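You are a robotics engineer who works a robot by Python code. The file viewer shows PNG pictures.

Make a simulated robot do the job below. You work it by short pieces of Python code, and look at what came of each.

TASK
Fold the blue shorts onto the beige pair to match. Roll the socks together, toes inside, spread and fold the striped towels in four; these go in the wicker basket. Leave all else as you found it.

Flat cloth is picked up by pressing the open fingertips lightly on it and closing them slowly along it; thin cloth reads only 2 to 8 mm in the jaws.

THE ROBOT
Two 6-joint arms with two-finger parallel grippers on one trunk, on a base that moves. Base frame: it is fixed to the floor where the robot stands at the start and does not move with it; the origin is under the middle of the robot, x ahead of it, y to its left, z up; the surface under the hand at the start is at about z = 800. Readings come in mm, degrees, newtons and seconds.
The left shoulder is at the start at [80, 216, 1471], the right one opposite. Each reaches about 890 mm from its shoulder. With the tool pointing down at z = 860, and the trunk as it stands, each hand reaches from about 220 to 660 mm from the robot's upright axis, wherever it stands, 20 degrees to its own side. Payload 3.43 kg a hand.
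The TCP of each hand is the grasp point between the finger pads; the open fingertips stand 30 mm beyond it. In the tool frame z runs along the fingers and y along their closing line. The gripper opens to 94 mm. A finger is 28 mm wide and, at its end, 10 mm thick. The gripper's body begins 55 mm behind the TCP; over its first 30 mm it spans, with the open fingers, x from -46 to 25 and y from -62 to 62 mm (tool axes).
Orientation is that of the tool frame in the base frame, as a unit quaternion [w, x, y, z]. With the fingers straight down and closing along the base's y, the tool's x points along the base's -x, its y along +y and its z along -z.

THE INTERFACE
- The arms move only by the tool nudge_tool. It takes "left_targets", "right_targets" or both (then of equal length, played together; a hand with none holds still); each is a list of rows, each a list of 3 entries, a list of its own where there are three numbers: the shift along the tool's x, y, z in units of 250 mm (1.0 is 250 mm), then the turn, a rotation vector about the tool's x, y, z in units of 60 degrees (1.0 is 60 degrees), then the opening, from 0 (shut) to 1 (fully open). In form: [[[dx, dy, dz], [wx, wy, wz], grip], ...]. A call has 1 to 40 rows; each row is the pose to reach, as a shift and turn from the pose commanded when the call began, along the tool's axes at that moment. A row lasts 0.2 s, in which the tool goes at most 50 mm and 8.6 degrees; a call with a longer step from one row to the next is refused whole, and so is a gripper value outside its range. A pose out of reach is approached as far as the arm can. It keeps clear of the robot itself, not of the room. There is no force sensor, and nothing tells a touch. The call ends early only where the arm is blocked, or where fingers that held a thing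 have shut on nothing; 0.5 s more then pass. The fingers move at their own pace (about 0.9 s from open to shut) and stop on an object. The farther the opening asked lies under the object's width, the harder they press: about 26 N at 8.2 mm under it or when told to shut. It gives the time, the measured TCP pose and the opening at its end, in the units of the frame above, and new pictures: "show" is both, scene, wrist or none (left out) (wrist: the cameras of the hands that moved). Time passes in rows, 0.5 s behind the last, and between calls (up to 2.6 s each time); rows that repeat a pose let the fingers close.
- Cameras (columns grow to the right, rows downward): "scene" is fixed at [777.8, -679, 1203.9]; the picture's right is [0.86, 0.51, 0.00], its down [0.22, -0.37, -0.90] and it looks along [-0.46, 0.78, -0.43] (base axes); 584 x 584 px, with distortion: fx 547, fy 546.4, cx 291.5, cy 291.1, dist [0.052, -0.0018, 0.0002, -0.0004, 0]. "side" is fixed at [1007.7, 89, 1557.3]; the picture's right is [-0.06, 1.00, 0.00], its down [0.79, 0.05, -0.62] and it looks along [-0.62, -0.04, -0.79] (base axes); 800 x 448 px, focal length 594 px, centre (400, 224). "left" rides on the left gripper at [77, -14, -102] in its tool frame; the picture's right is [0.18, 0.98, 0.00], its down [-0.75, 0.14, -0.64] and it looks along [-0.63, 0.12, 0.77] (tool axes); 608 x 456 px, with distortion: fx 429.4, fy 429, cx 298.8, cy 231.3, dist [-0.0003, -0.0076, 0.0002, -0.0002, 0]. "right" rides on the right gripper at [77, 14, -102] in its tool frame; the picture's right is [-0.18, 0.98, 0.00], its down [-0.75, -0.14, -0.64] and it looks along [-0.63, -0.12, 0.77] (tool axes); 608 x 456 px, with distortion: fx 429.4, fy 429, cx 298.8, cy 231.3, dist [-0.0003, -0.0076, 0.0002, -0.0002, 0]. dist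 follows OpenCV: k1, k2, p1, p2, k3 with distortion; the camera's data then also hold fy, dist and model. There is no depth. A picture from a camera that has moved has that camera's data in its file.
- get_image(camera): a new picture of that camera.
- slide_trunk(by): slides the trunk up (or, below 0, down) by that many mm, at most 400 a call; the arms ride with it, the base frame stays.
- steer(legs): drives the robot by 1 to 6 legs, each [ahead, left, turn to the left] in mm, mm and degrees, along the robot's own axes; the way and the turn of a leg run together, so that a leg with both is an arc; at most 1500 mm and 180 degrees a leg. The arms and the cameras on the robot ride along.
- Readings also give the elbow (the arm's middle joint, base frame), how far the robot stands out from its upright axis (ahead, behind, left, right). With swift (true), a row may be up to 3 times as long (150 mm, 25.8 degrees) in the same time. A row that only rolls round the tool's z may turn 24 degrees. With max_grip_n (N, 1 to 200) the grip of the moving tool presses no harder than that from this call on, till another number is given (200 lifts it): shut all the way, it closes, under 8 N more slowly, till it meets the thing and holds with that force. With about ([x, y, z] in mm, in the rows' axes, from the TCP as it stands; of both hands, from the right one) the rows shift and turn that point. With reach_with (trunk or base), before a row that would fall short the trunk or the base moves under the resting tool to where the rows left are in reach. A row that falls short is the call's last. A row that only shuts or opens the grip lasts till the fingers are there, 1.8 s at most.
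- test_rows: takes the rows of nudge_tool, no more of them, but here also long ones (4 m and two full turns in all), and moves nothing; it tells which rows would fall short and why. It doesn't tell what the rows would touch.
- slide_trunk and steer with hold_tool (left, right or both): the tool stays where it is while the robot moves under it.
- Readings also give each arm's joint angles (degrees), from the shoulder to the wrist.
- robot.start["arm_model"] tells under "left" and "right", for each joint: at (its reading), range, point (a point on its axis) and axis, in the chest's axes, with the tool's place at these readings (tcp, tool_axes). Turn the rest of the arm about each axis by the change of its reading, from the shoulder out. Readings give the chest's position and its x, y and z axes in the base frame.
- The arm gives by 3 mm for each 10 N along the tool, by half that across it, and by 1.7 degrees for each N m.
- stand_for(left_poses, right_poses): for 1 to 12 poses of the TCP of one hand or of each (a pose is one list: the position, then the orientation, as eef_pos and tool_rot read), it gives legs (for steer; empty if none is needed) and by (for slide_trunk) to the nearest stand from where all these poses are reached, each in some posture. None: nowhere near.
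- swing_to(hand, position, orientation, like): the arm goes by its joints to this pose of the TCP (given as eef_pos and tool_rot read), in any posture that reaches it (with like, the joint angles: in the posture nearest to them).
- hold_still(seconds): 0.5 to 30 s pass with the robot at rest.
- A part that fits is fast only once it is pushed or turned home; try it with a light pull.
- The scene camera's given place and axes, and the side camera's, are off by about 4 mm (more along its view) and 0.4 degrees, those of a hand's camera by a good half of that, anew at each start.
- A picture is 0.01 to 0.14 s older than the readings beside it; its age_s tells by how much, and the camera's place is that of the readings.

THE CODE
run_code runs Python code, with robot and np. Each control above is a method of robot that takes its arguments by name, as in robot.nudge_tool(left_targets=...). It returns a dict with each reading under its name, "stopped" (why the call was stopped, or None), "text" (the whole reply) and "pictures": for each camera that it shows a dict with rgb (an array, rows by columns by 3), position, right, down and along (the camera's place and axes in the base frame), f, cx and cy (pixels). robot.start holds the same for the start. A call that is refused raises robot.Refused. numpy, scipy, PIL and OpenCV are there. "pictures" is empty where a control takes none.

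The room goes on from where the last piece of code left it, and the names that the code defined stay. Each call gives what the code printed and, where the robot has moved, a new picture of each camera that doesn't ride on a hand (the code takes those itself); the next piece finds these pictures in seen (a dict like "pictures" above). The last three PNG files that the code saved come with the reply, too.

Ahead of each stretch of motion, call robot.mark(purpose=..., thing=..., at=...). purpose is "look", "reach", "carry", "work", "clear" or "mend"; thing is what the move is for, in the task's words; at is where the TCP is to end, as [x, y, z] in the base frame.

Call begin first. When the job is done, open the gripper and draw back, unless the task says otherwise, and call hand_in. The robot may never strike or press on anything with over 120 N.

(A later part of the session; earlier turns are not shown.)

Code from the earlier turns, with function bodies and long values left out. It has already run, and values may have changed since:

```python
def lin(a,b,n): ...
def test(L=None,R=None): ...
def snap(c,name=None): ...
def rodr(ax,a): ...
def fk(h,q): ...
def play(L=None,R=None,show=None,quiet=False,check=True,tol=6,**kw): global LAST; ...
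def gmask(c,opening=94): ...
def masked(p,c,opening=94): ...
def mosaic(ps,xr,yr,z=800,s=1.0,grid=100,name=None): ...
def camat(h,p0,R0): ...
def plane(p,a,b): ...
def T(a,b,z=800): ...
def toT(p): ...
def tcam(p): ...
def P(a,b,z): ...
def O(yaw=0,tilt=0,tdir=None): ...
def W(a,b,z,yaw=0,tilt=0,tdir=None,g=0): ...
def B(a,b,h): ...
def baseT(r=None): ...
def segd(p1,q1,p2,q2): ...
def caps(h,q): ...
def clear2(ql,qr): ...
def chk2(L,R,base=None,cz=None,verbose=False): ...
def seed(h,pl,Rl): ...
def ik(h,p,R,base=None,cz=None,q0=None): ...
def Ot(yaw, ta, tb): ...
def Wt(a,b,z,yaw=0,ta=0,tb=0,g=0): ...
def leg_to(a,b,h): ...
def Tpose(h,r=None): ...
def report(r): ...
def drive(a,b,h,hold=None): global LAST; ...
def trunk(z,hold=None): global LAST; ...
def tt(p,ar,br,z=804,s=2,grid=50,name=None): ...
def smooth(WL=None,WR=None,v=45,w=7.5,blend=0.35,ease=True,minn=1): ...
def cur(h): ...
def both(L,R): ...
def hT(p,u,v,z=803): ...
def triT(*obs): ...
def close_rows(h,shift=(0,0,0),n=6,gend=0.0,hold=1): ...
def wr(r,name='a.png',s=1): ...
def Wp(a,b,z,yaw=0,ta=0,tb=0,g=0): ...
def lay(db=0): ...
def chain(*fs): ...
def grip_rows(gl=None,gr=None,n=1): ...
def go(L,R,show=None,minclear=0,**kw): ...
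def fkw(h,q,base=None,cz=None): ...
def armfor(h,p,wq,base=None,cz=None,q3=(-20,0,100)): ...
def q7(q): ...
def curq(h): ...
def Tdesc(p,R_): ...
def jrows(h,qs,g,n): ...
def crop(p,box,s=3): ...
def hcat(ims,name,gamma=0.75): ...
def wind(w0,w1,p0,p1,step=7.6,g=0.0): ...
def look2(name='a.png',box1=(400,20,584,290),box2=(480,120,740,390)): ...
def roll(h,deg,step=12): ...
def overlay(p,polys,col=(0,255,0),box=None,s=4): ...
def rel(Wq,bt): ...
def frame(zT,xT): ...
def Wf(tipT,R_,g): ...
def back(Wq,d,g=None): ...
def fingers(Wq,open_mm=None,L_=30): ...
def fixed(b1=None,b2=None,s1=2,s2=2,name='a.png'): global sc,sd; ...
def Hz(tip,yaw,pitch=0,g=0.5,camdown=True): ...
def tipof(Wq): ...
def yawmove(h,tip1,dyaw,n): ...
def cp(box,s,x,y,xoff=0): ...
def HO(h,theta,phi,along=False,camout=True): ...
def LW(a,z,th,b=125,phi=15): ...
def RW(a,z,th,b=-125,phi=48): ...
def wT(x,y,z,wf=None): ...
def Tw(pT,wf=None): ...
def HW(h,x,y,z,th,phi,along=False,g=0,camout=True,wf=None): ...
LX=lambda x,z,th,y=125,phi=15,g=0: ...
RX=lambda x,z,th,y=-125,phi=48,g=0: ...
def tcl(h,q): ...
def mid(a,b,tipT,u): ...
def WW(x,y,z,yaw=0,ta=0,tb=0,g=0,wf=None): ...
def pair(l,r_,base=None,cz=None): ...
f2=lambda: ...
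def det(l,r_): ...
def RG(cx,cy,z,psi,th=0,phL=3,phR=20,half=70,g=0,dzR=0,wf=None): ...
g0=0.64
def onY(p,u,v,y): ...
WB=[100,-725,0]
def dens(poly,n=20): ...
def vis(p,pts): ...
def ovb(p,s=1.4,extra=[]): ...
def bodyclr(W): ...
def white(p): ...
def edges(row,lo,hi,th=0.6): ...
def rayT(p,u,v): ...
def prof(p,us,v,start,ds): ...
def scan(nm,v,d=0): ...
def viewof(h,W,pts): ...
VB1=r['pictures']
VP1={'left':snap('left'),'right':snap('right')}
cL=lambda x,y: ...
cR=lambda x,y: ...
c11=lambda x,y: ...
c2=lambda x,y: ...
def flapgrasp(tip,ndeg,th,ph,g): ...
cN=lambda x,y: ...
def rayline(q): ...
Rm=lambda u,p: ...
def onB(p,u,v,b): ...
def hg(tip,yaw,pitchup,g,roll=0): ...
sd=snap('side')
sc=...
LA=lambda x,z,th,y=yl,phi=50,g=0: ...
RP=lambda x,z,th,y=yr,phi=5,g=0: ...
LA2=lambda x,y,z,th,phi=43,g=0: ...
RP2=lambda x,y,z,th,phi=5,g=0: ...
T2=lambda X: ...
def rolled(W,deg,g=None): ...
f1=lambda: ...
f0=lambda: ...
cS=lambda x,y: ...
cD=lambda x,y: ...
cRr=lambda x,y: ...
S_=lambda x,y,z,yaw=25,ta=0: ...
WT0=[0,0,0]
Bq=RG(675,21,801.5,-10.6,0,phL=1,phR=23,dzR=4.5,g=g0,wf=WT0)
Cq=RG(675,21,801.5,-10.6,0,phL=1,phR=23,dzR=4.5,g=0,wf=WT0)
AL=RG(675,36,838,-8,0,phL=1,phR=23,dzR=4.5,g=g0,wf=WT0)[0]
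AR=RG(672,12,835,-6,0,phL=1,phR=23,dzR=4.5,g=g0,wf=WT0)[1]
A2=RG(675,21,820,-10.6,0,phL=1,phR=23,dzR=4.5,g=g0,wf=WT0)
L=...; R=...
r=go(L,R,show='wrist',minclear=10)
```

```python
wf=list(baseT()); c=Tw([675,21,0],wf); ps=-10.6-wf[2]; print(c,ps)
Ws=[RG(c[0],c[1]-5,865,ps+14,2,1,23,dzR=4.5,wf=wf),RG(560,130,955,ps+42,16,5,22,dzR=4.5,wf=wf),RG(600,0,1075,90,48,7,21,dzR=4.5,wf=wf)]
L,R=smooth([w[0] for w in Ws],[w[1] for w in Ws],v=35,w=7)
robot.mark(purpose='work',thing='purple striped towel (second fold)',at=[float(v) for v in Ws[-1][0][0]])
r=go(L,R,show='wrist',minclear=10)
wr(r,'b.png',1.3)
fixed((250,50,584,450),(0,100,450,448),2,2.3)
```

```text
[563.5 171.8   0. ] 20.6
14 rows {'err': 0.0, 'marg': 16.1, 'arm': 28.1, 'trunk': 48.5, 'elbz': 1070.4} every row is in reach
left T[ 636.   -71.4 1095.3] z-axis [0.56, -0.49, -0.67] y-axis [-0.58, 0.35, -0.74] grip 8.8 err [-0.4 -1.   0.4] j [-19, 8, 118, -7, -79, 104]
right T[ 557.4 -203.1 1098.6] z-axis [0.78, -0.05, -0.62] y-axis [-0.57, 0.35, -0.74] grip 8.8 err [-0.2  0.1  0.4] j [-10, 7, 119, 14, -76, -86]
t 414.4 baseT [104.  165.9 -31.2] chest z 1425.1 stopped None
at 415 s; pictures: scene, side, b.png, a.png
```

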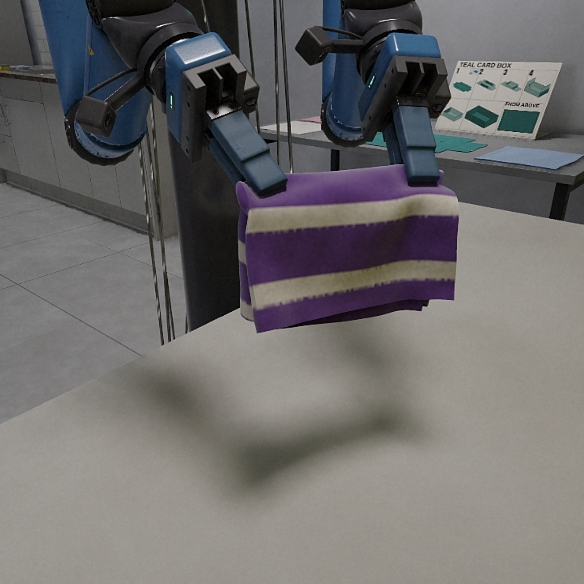

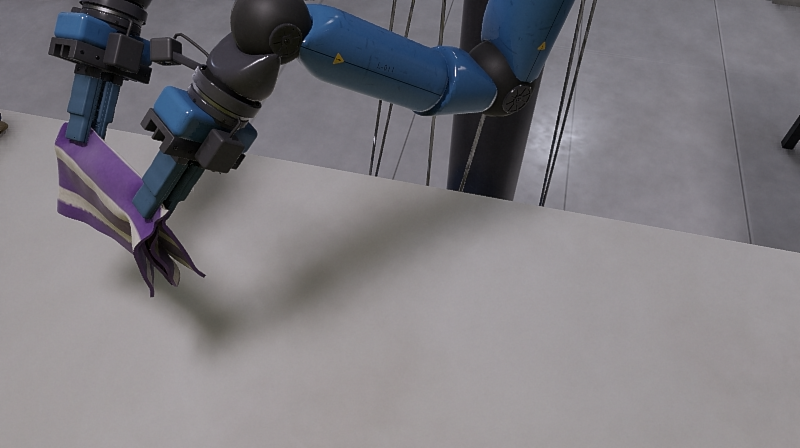

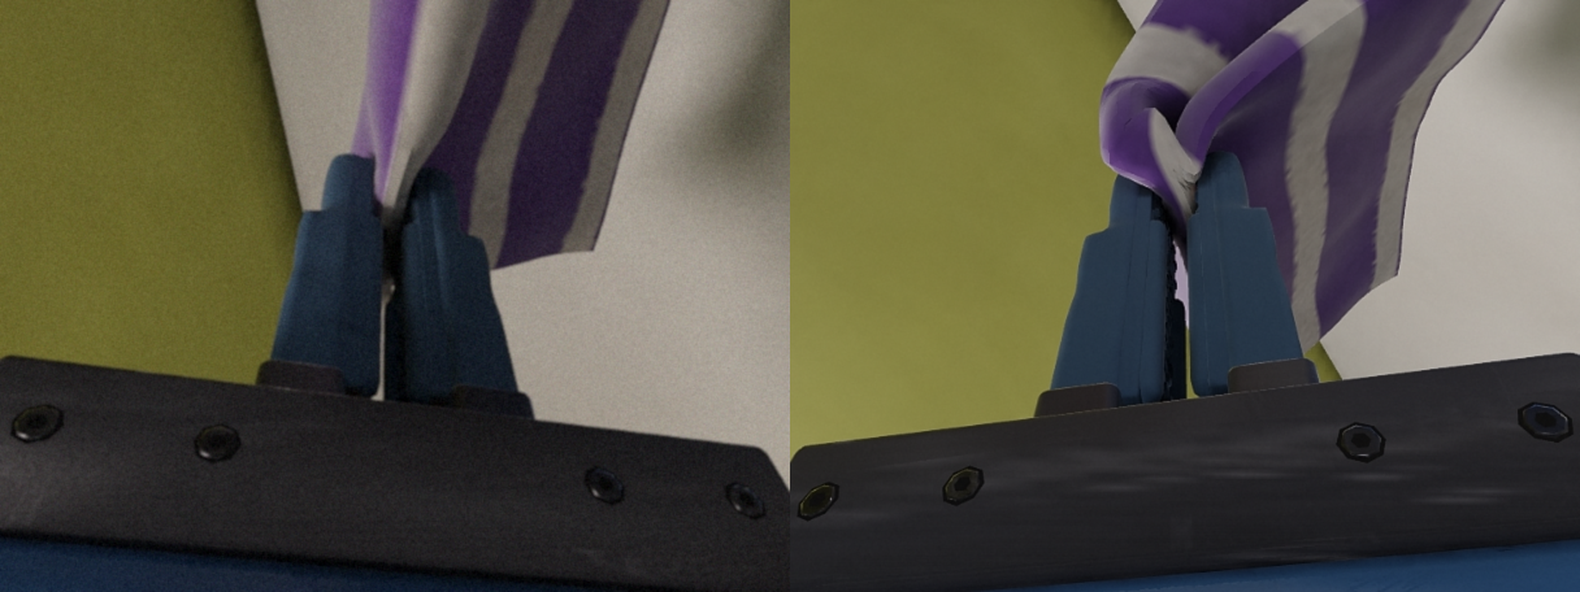

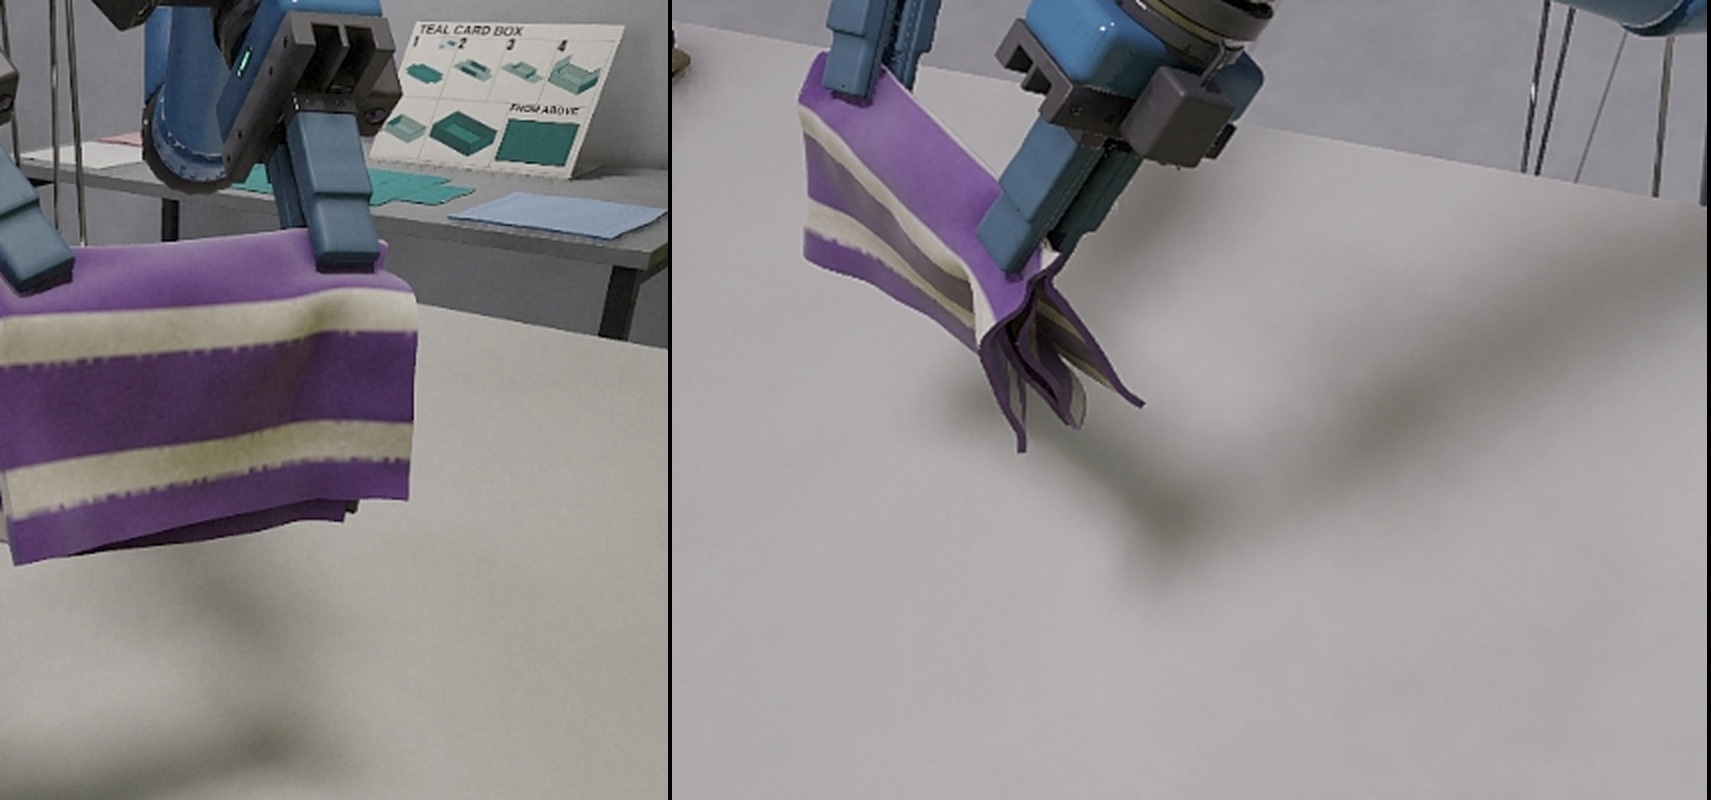

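```python
pl=r['pictures']['left']; pr=r['pictures']['right']
X,res=triT((sd,205,276),(pl,457,193),(pr,468,211)); print('near corner L',np.round(Tw(X,wf)),res)
X,res=triT((sd,152,296),(sc,454,299)); print('far corner L',np.round(Tw(X,wf)),res)
X,res=triT((sd,176,285),(sc,422,310)); print('inner corner L',np.round(Tw(X,wf)),res)
X,res=triT((sd,57,212),(sc,257,333)); print('far corner R',np.round(Tw(X,wf)),res)
vl,vr=VB1['left'],VB1['right']
for nm,a_,b_ in (('orange nearR',(54,51),(229,0)),('orange nearL',(311,25),(505,60))):
    X,res=triT((vl,*a_),(vr,*b_)); print(nm,np.round(X),res)
print('hemL',np.round(hT(vl,342,156,828)),'hemR',np.round(hT(vr,207,152,828)),'ridge',np.round(hT(vr,380,0,822)),np.round(hT(vr,512,28,822)))
robot.mark(purpose='carry',thing='purple striped towel (to the wicker basket)',at=[float(v) for v in RG(660,-3,855,90,10,8,wf=WB)[1][0]])
r=drive(*WB)
pl=snap('left'); pr=snap('right'); hcat([ovb(pl),ovb(pr)],'a.png',0.8)
```

```text
near corner L [582.  99. 962.] [0.7 2.  2.6]
far corner L [644.  92. 980.] [0.2 0.2]
inner corner L [613.  80. 955.] [0. 0.]
far corner R [662. -98. 985.] [2.5 2.5]
orange nearR [ 730. -828.  831.] [0.9 0.9]
orange nearL [ 732. -642.  845.] [0.6 0.6]
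hemL [ 867. -641.  828.] hemR [ 864. -836.  828.] ridge [ 718. -734.  822.] [ 721. -635.  822.]
left T[ 677.4 -662.5 1095.1] z-axis [0.73, -0.13, -0.67] y-axis [-0.67, 0.01, -0.74] grip 8.8 err [0. 0. 0.] j [-19, 8, 118, -7, -79, 104]
right T[ 677.2 -816.2 1098.6] z-axis [0.7, 0.35, -0.62] y-axis [-0.67, 0.01, -0.74] grip 8.6 err [0. 0. 0.] j [-10, 7, 119, 14, -76, -86]
t 420.4 baseT [ 101.5 -733.5    0. ] chest z 1425.1 stopped None
at 421 s; pictures: scene, side, a.png
```

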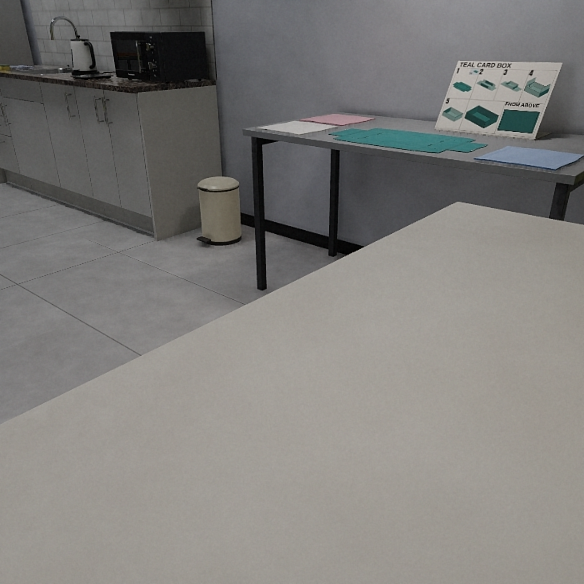

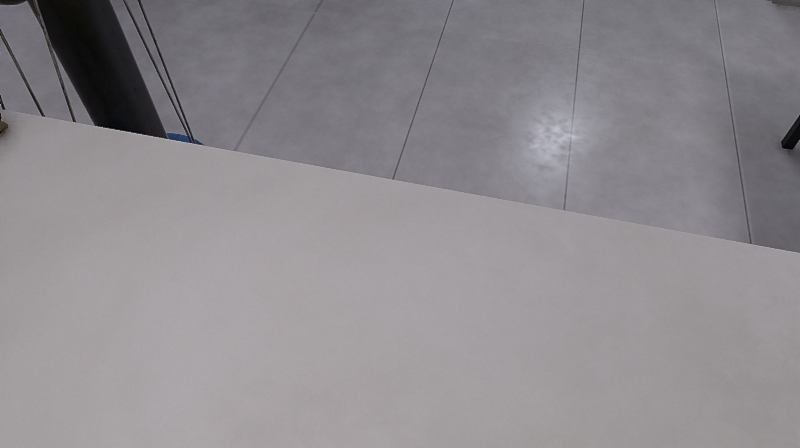

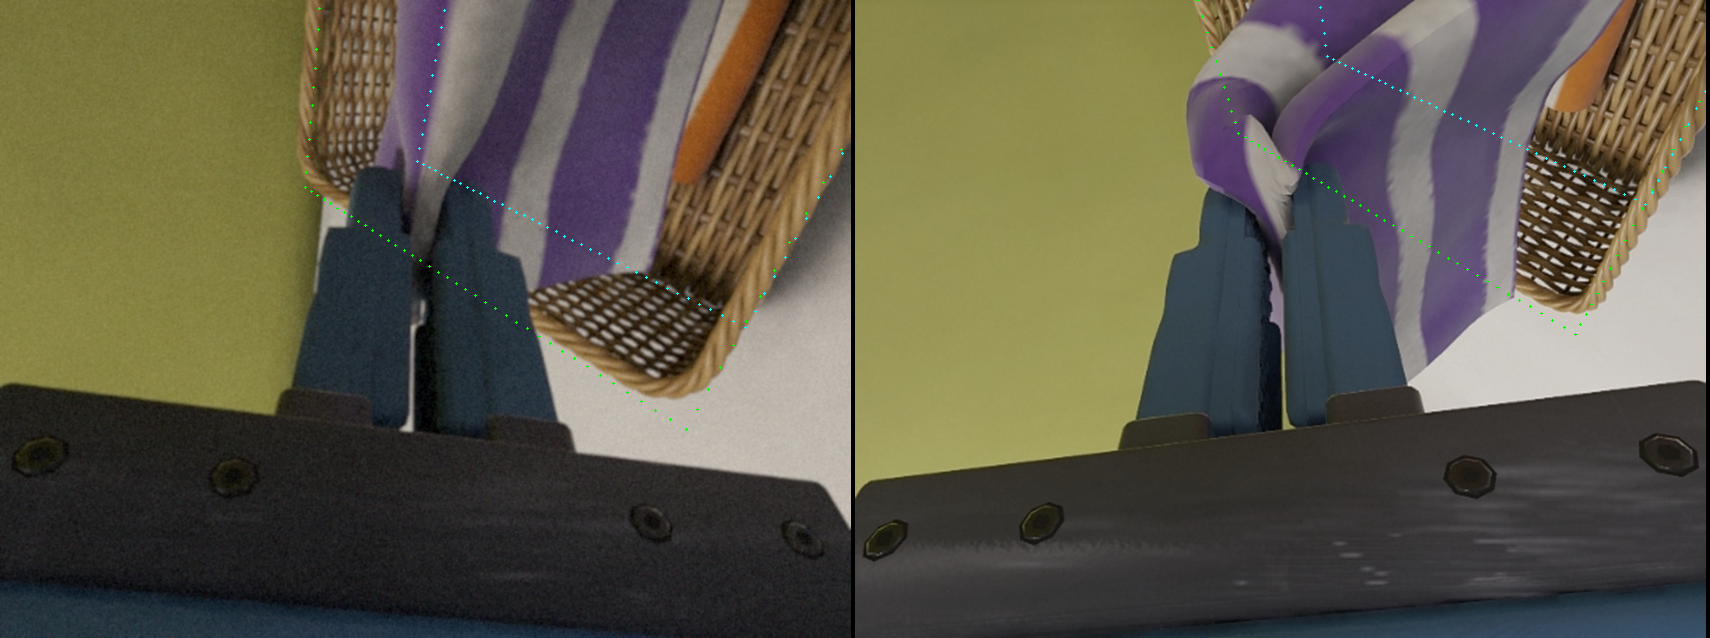

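```python
RB=lambda x,z,th,g=0,half=70:RG(x,-7,z,90,th,7,21,half=half,dzR=4.5,g=g,wf=WB)
Ws=[RB(750,1055,55),RB(812,958,56),RB(745,915,42),RB(695,882,24),RB(650,860,6)]
L,R=smooth([w[0] for w in Ws],[w[1] for w in Ws],v=30,w=6,blend=0.3)
print([(bodyclr(a),bodyclr(b)) for a,b in zip(L,R)][-6:])
r=go(L,R,show='wrist',minclear=10)
pl=r['pictures']['left']; pr=r['pictures']['right']
hcat([crop(pr,(0,0,450,300),2.3),crop(pl,(0,0,450,300),1.9)],'a.png',0.7)
```

```text
[(49, 63), (48, 54), (43, 45), (35, 36), (28, 28), (25, 24)]
19 rows {'err': 0.1, 'marg': 30.5, 'arm': 46.3, 'trunk': 69.4, 'elbz': 1071.9} every row is in reach
left T[ 747.7 -659.3  890.5] z-axis [0.11, -0.12, -0.99] y-axis [-0.99, -0.0, -0.11] grip 8.4 err [ 0.8 -1.   0.9] j [-12, 36, 50, 6, -78, 101]
right T[ 747.3 -812.9  892.1] z-axis [0.1, 0.36, -0.93] y-axis [-0.99, 0.0, -0.11] grip 7.6 err [ 0.2 -0.2 -0.3] j [-7, 35, 50, 21, -77, -88]
t 425.4 baseT [ 101.5 -733.6    0. ] chest z 1425.1 stopped None
at 425 s; pictures: scene, side, a.png
```

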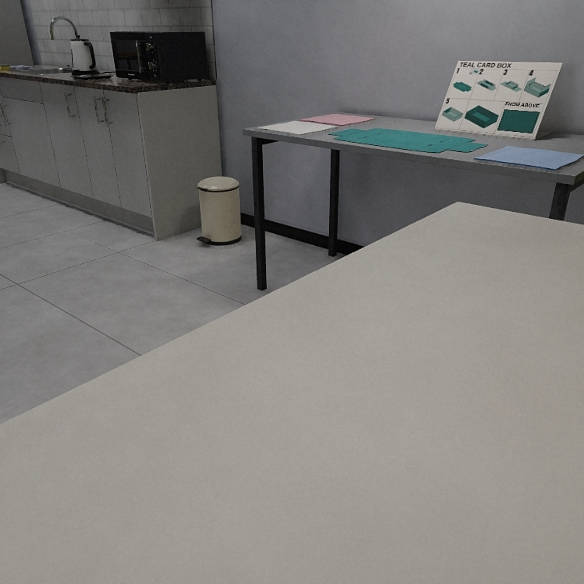

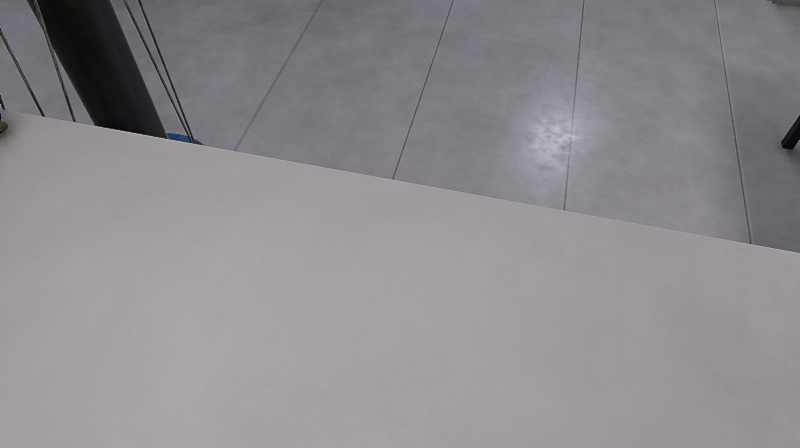

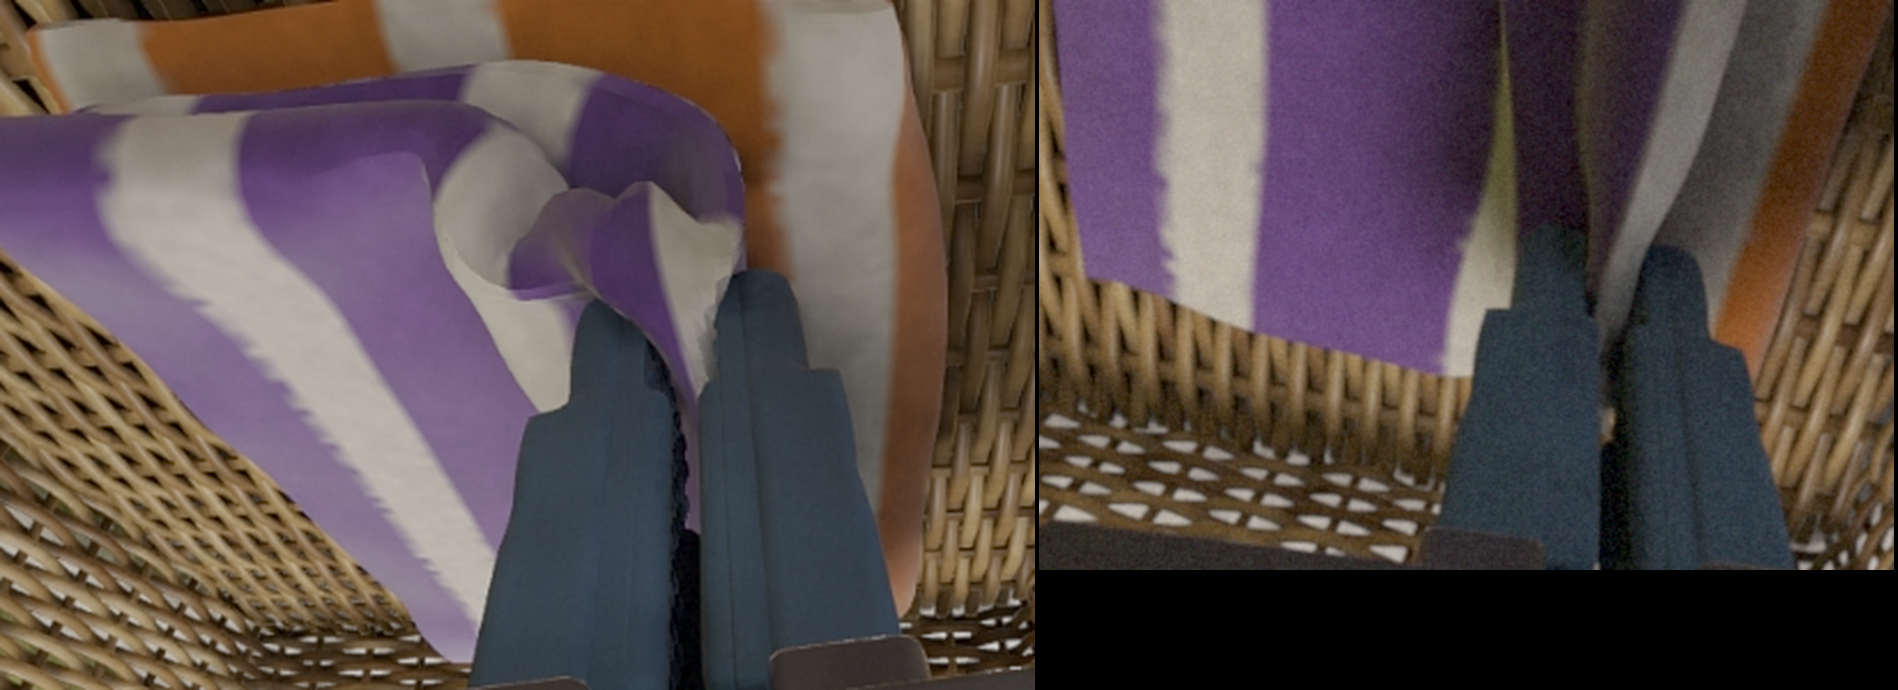

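```python
O1=RB(650,860,6,0.42); O2=RB(655,912,10,0.5,75)
r_=WW(598,-88,985,22,16,8,0.6,wf=WB); l=WW(598,87,985,-22,16,-8,0.6,wf=WB)
L,R=chain(lambda:(lin(cur('left'),O1[0],3),lin(cur('right'),O1[1],3)),lambda:smooth([O2[0],WW(630,100,985,40,18,-10,0.6,wf=WB),l],[O2[1],WW(630,-100,985,58,16,15,0.6,wf=WB),r_],v=40,w=8.2))
print([(bodyclr(a),bodyclr(b)) for a,b in zip(L,R)])
robot.mark(purpose='clear',thing='purple striped towel',at=[float(v) for v in r_[0]])
if min(min(bodyclr(a),bodyclr(b)) for a,b in zip(L,R))>12:
    r=go(L,R,show='wrist',minclear=10)
    VB2=r['pictures']
    hcat([crop(VB2['left'],(0,0,608,330),1.4),crop(VB2['right'],(0,0,608,330),1.7)],'a.png',0.75)
```

```text
[(25, 24), (25, 24), (25, 24), (38, 35), (65, 61), (76, 72), (84, 82), (94, 93), (103, 104), (111, 115), (117, 123), (122, 129), (125, 133), (127, 135), (128, 137), (130, 138), (133, 139), (135, 141), (138, 141), (140, 141)]
20 rows {'err': 0.2, 'marg': 15.5, 'arm': 46.6, 'trunk': 76.3, 'elbz': 1098.3} every row is in reach
left T[ 690.1 -634.8 1013.5] z-axis [0.27, -0.13, -0.95] y-axis [0.38, 0.93, -0.02] grip 55.6 err [ 0.4 -0.9 -0. ] j [-11, 20, 96, 4, -100, -9]
right T[ 689.9 -817.8 1013.8] z-axis [0.27, 0.14, -0.95] y-axis [-0.38, 0.93, 0.03] grip 56.0 err [ 0.2 -0.7  0.3] j [-13, 21, 95, 4, -99, -8]
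t 435.7 baseT [ 101.5 -733.6    0. ] chest z 1425.1 stopped None
at 436 s; pictures: scene, side, a.png
```

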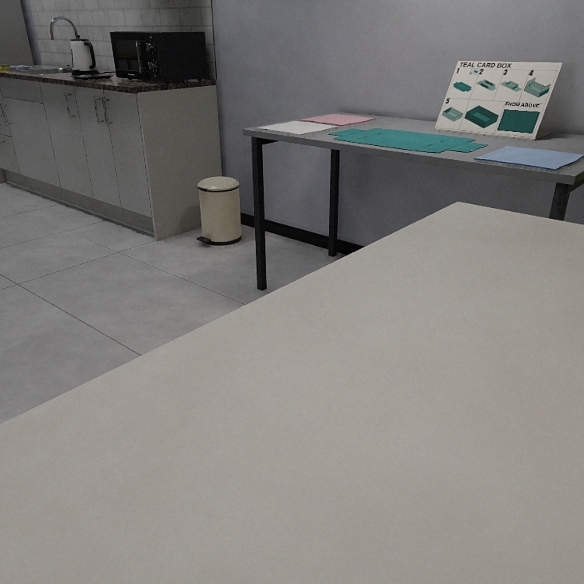

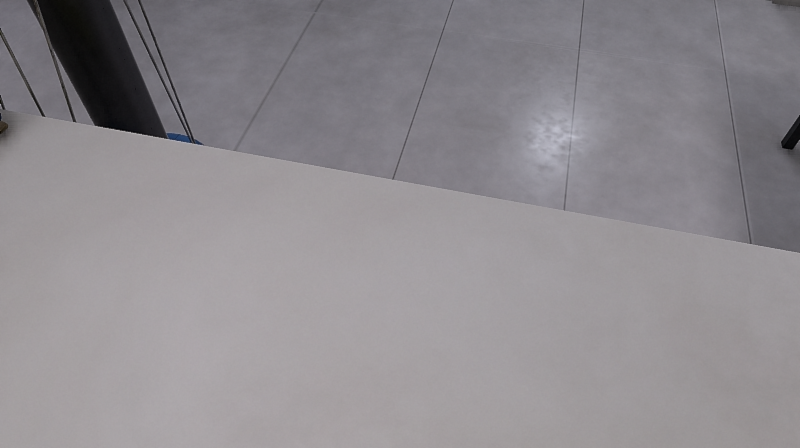

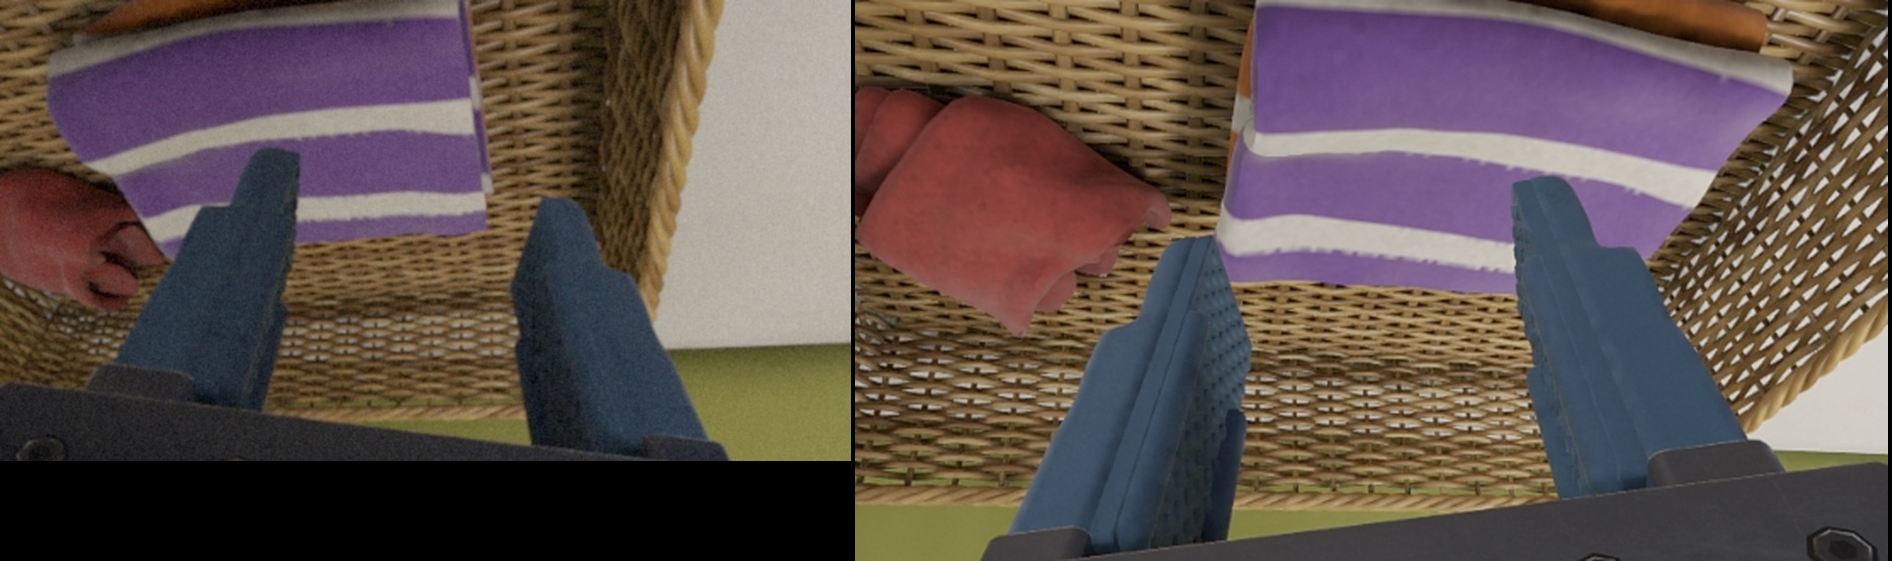

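```python
WG=[100,440,13]
robot.mark(purpose='reach',thing='green striped towel',at=[float(v) for v in WW(598,-80,985,22,16,8,wf=WG)[0]])
r=drive(*WG)
VG1={'left':snap('left'),'right':snap('right')}
hcat([crop(VG1['left'],(40,0,440,320),2.3),crop(VG1['right'],(160,0,560,320),2.3)],'a.png',0.75)
```

```text
left T[ 657.2  675.5 1013.4] z-axis [0.3, -0.07, -0.95] y-axis [0.16, 0.99, -0.02] grip 55.6 err [0. 0. 0.] j [-11, 20, 96, 4, -100, -9]
right T[ 697.9  497.  1013.3] z-axis [0.24, 0.2, -0.95] y-axis [-0.57, 0.82, 0.03] grip 56.0 err [0. 0. 0.] j [-13, 21, 95, 4, -99, -8]
t 442.1 baseT [103.6 451.9  12.5] chest z 1425.1 stopped None
at 442 s; pictures: scene, side, a.png
```

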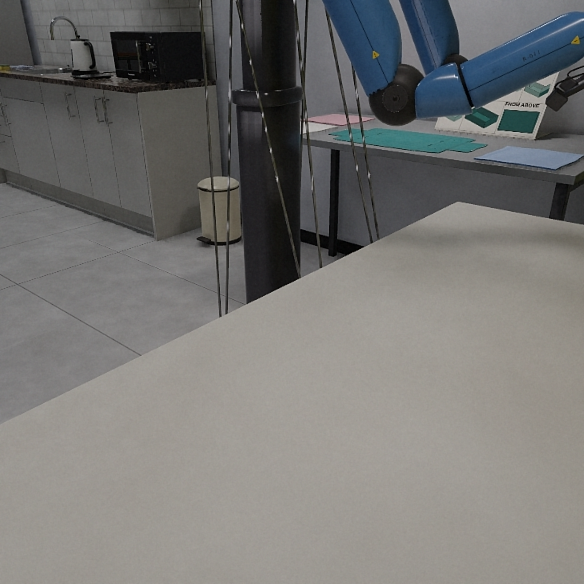

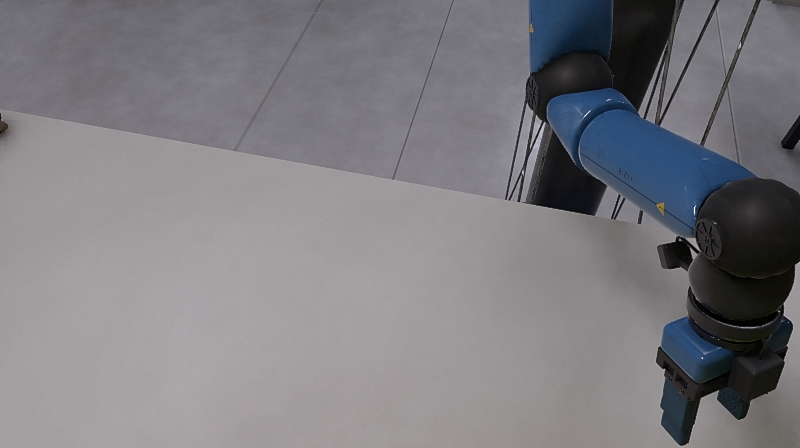

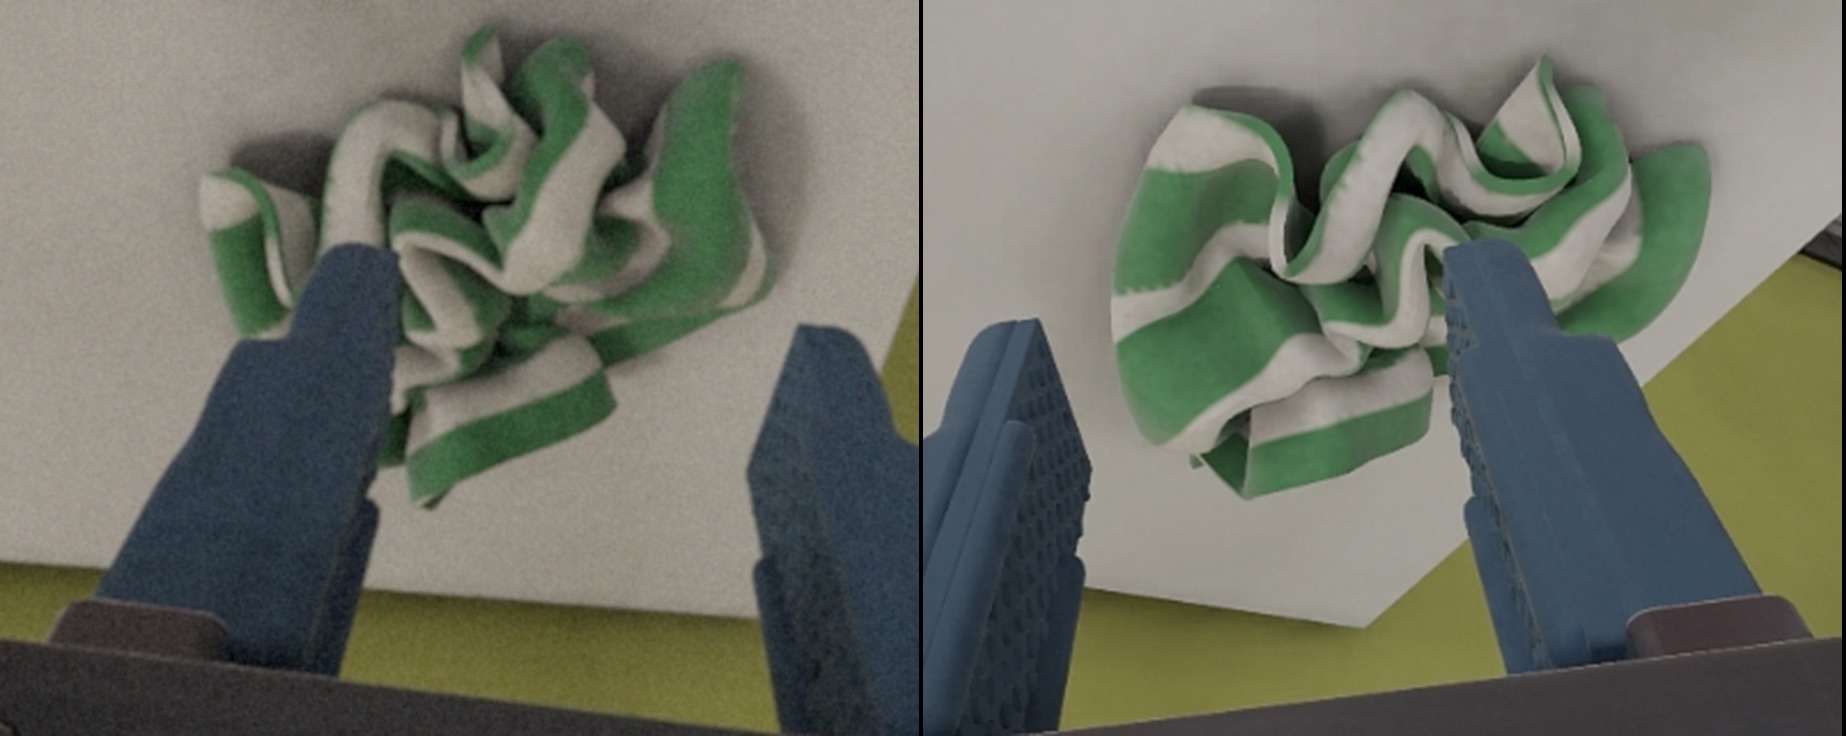

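```python
bR=(235,10,510,225); bL=(115,0,390,230)
hcat([crop(VG1['right'],bR,6)],'a.png',0.75)
hcat([crop(VG1['left'],bL,5.6)],'b.png',0.7)
```

```text
at 442 s; pictures: a.png, b.png
```

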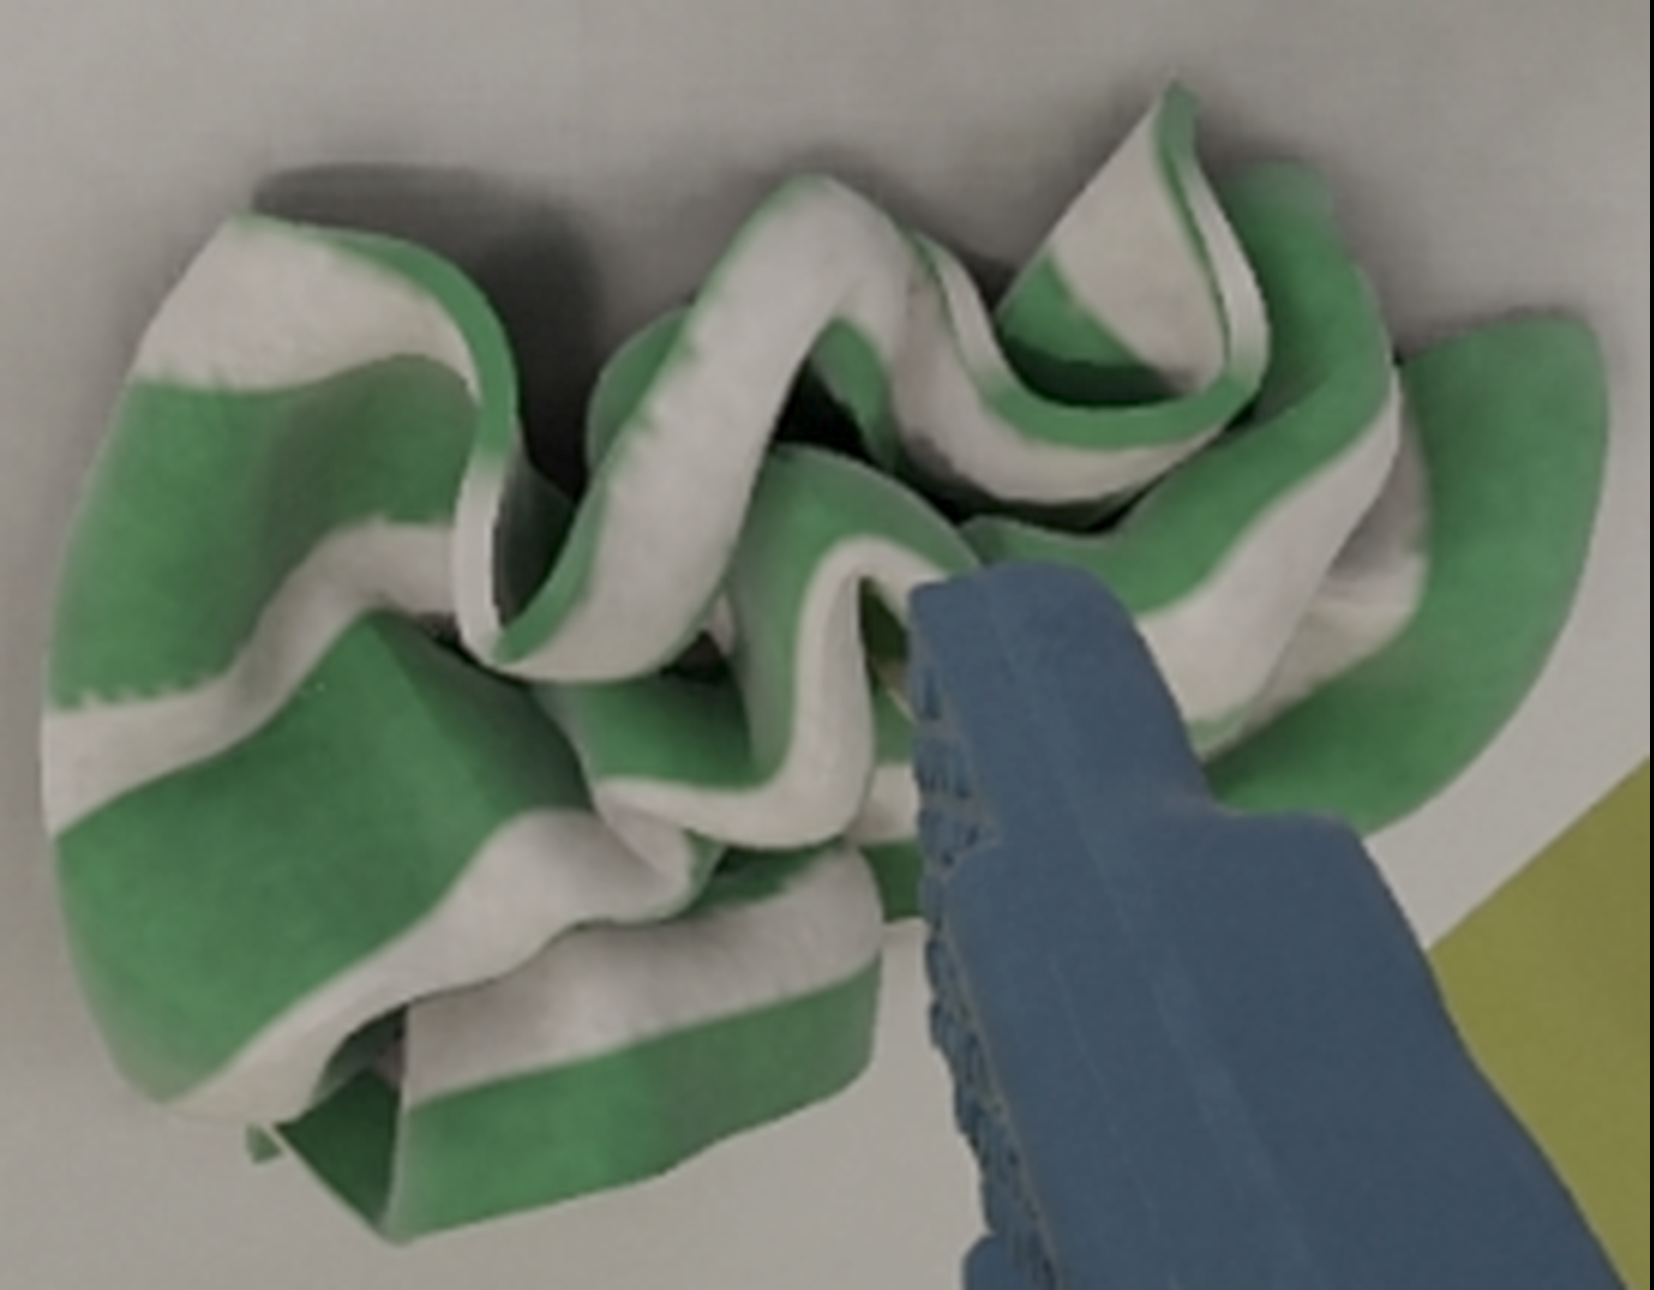

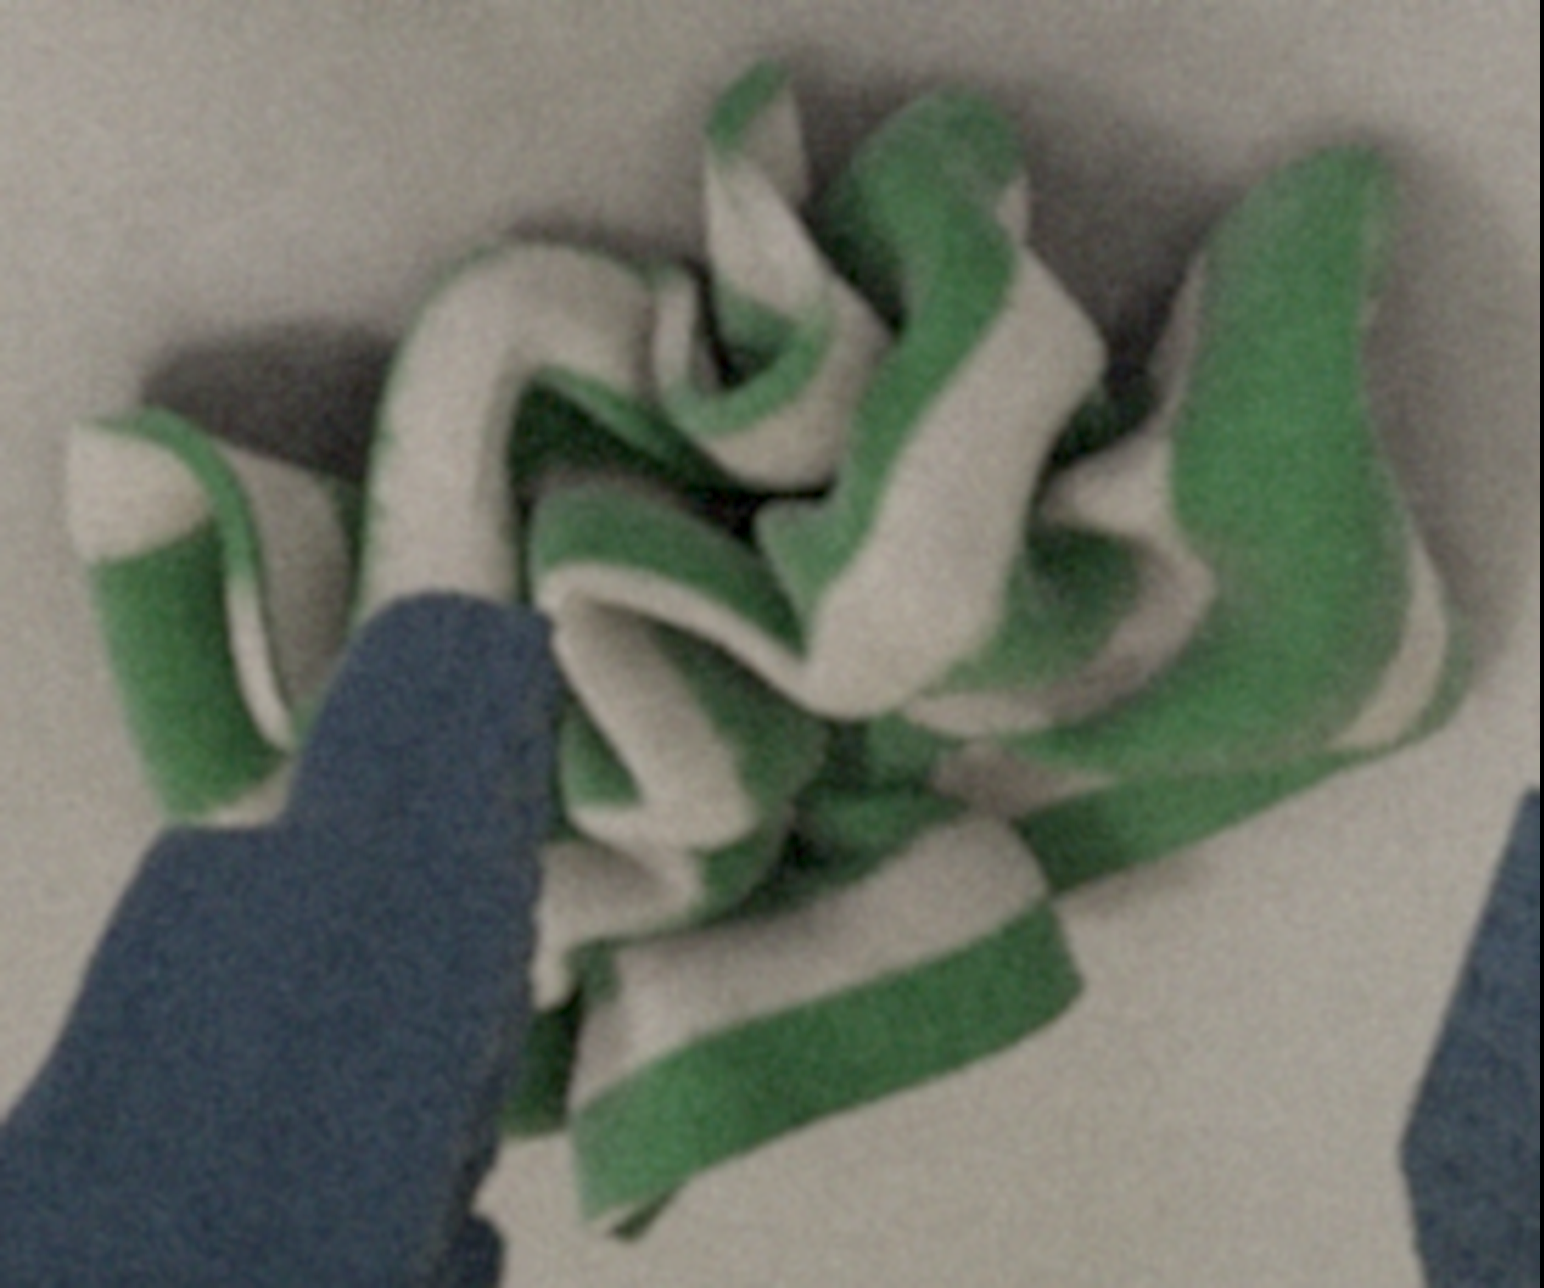

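```python
pl,pr=VG1['left'],VG1['right']
cL=lambda x,y:(pl,*cp(bL,5.6,x,y)); cR=lambda x,y:(pr,*cp(bR,6,x,y))
pts=[]
for nm,a_,b_ in (('A',(75,425),(238,215)),('A1',(165,420),(440,270)),('A2 colour',(240,575),(490,460)),('A3 colour',(290,745),(495,660)),('mid',(378,435),(650,430)),('top',(520,240),(815,180)),('B4',(665,272),(915,240)),('B3 colour',(675,400),(985,390)),('B2 colour',(812,325),(1245,378)),('B1 colour',(722,160),(1185,165)),('B',(775,68),(1175,80))):
    X,res=triT(cL(*a_),cR(*b_)); pts.append(X); print(nm,np.round(X),res)
pts=np.array(pts); print(np.round(np.linalg.norm(np.diff(pts,axis=0),axis=1)),np.linalg.norm(np.diff(pts,axis=0),axis=1).sum())
for nm,a_,b_ in (('A stripe',(90,562),(133,378)),('B stripe',(805,205),(1048,250)),('lobe',(950,95),(1275,168)),('far1',(1082,990),(865,1075)),('far2',(590,1222),(400,1243))):
    X,res=triT(cL(*a_),cR(*b_)); print(nm,np.round(X),res)
```

```text
A [769. 528. 816.] [1.4 1.4]
A1 [758. 548. 829.] [0.5 0.5]
A2 colour [770. 559. 844.] [0.9 0.9]
A3 colour [785. 565. 859.] [1. 1.]
mid [760. 578. 833.] [3.9 3.9]
top [743. 594. 808.] [0.7 0.7]
B4 [747. 612. 805.] [1.4 1.4]
B3 colour [748. 617. 830.] [1.2 1.2]
B2 colour [729. 637. 841.] [0.7 0.7]
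B1 colour [718. 625. 824.] [1.8 1.8]
B [717. 628. 806.] [1.7 1.7]
[26. 22. 22. 38. 35. 19. 26. 30. 24. 19.] 259.938061703032
A stripe [792. 524. 818.] [0.8 0.8]
B stripe [742. 630. 800.] [0.8 0.8]
lobe [722. 650. 802.] [0.9 0.9]
far1 [858. 673. 834.] [1.9 1.9]
far2 [877. 596. 873.] [0.8 0.8]
at 442 s; pictures: none, as the robot has not moved
```

```python
hcat([crop(VP1['right'],(465,70,608,235),5.5),crop(VP1['left'],(380,20,608,250),4)],'a.png',0.75)
hcat([crop(pr,(240,20,350,150),7),crop(pr,(385,10,485,100),10)],'b.png',0.6)
```

```text
at 442 s; pictures: a.png, b.png
```

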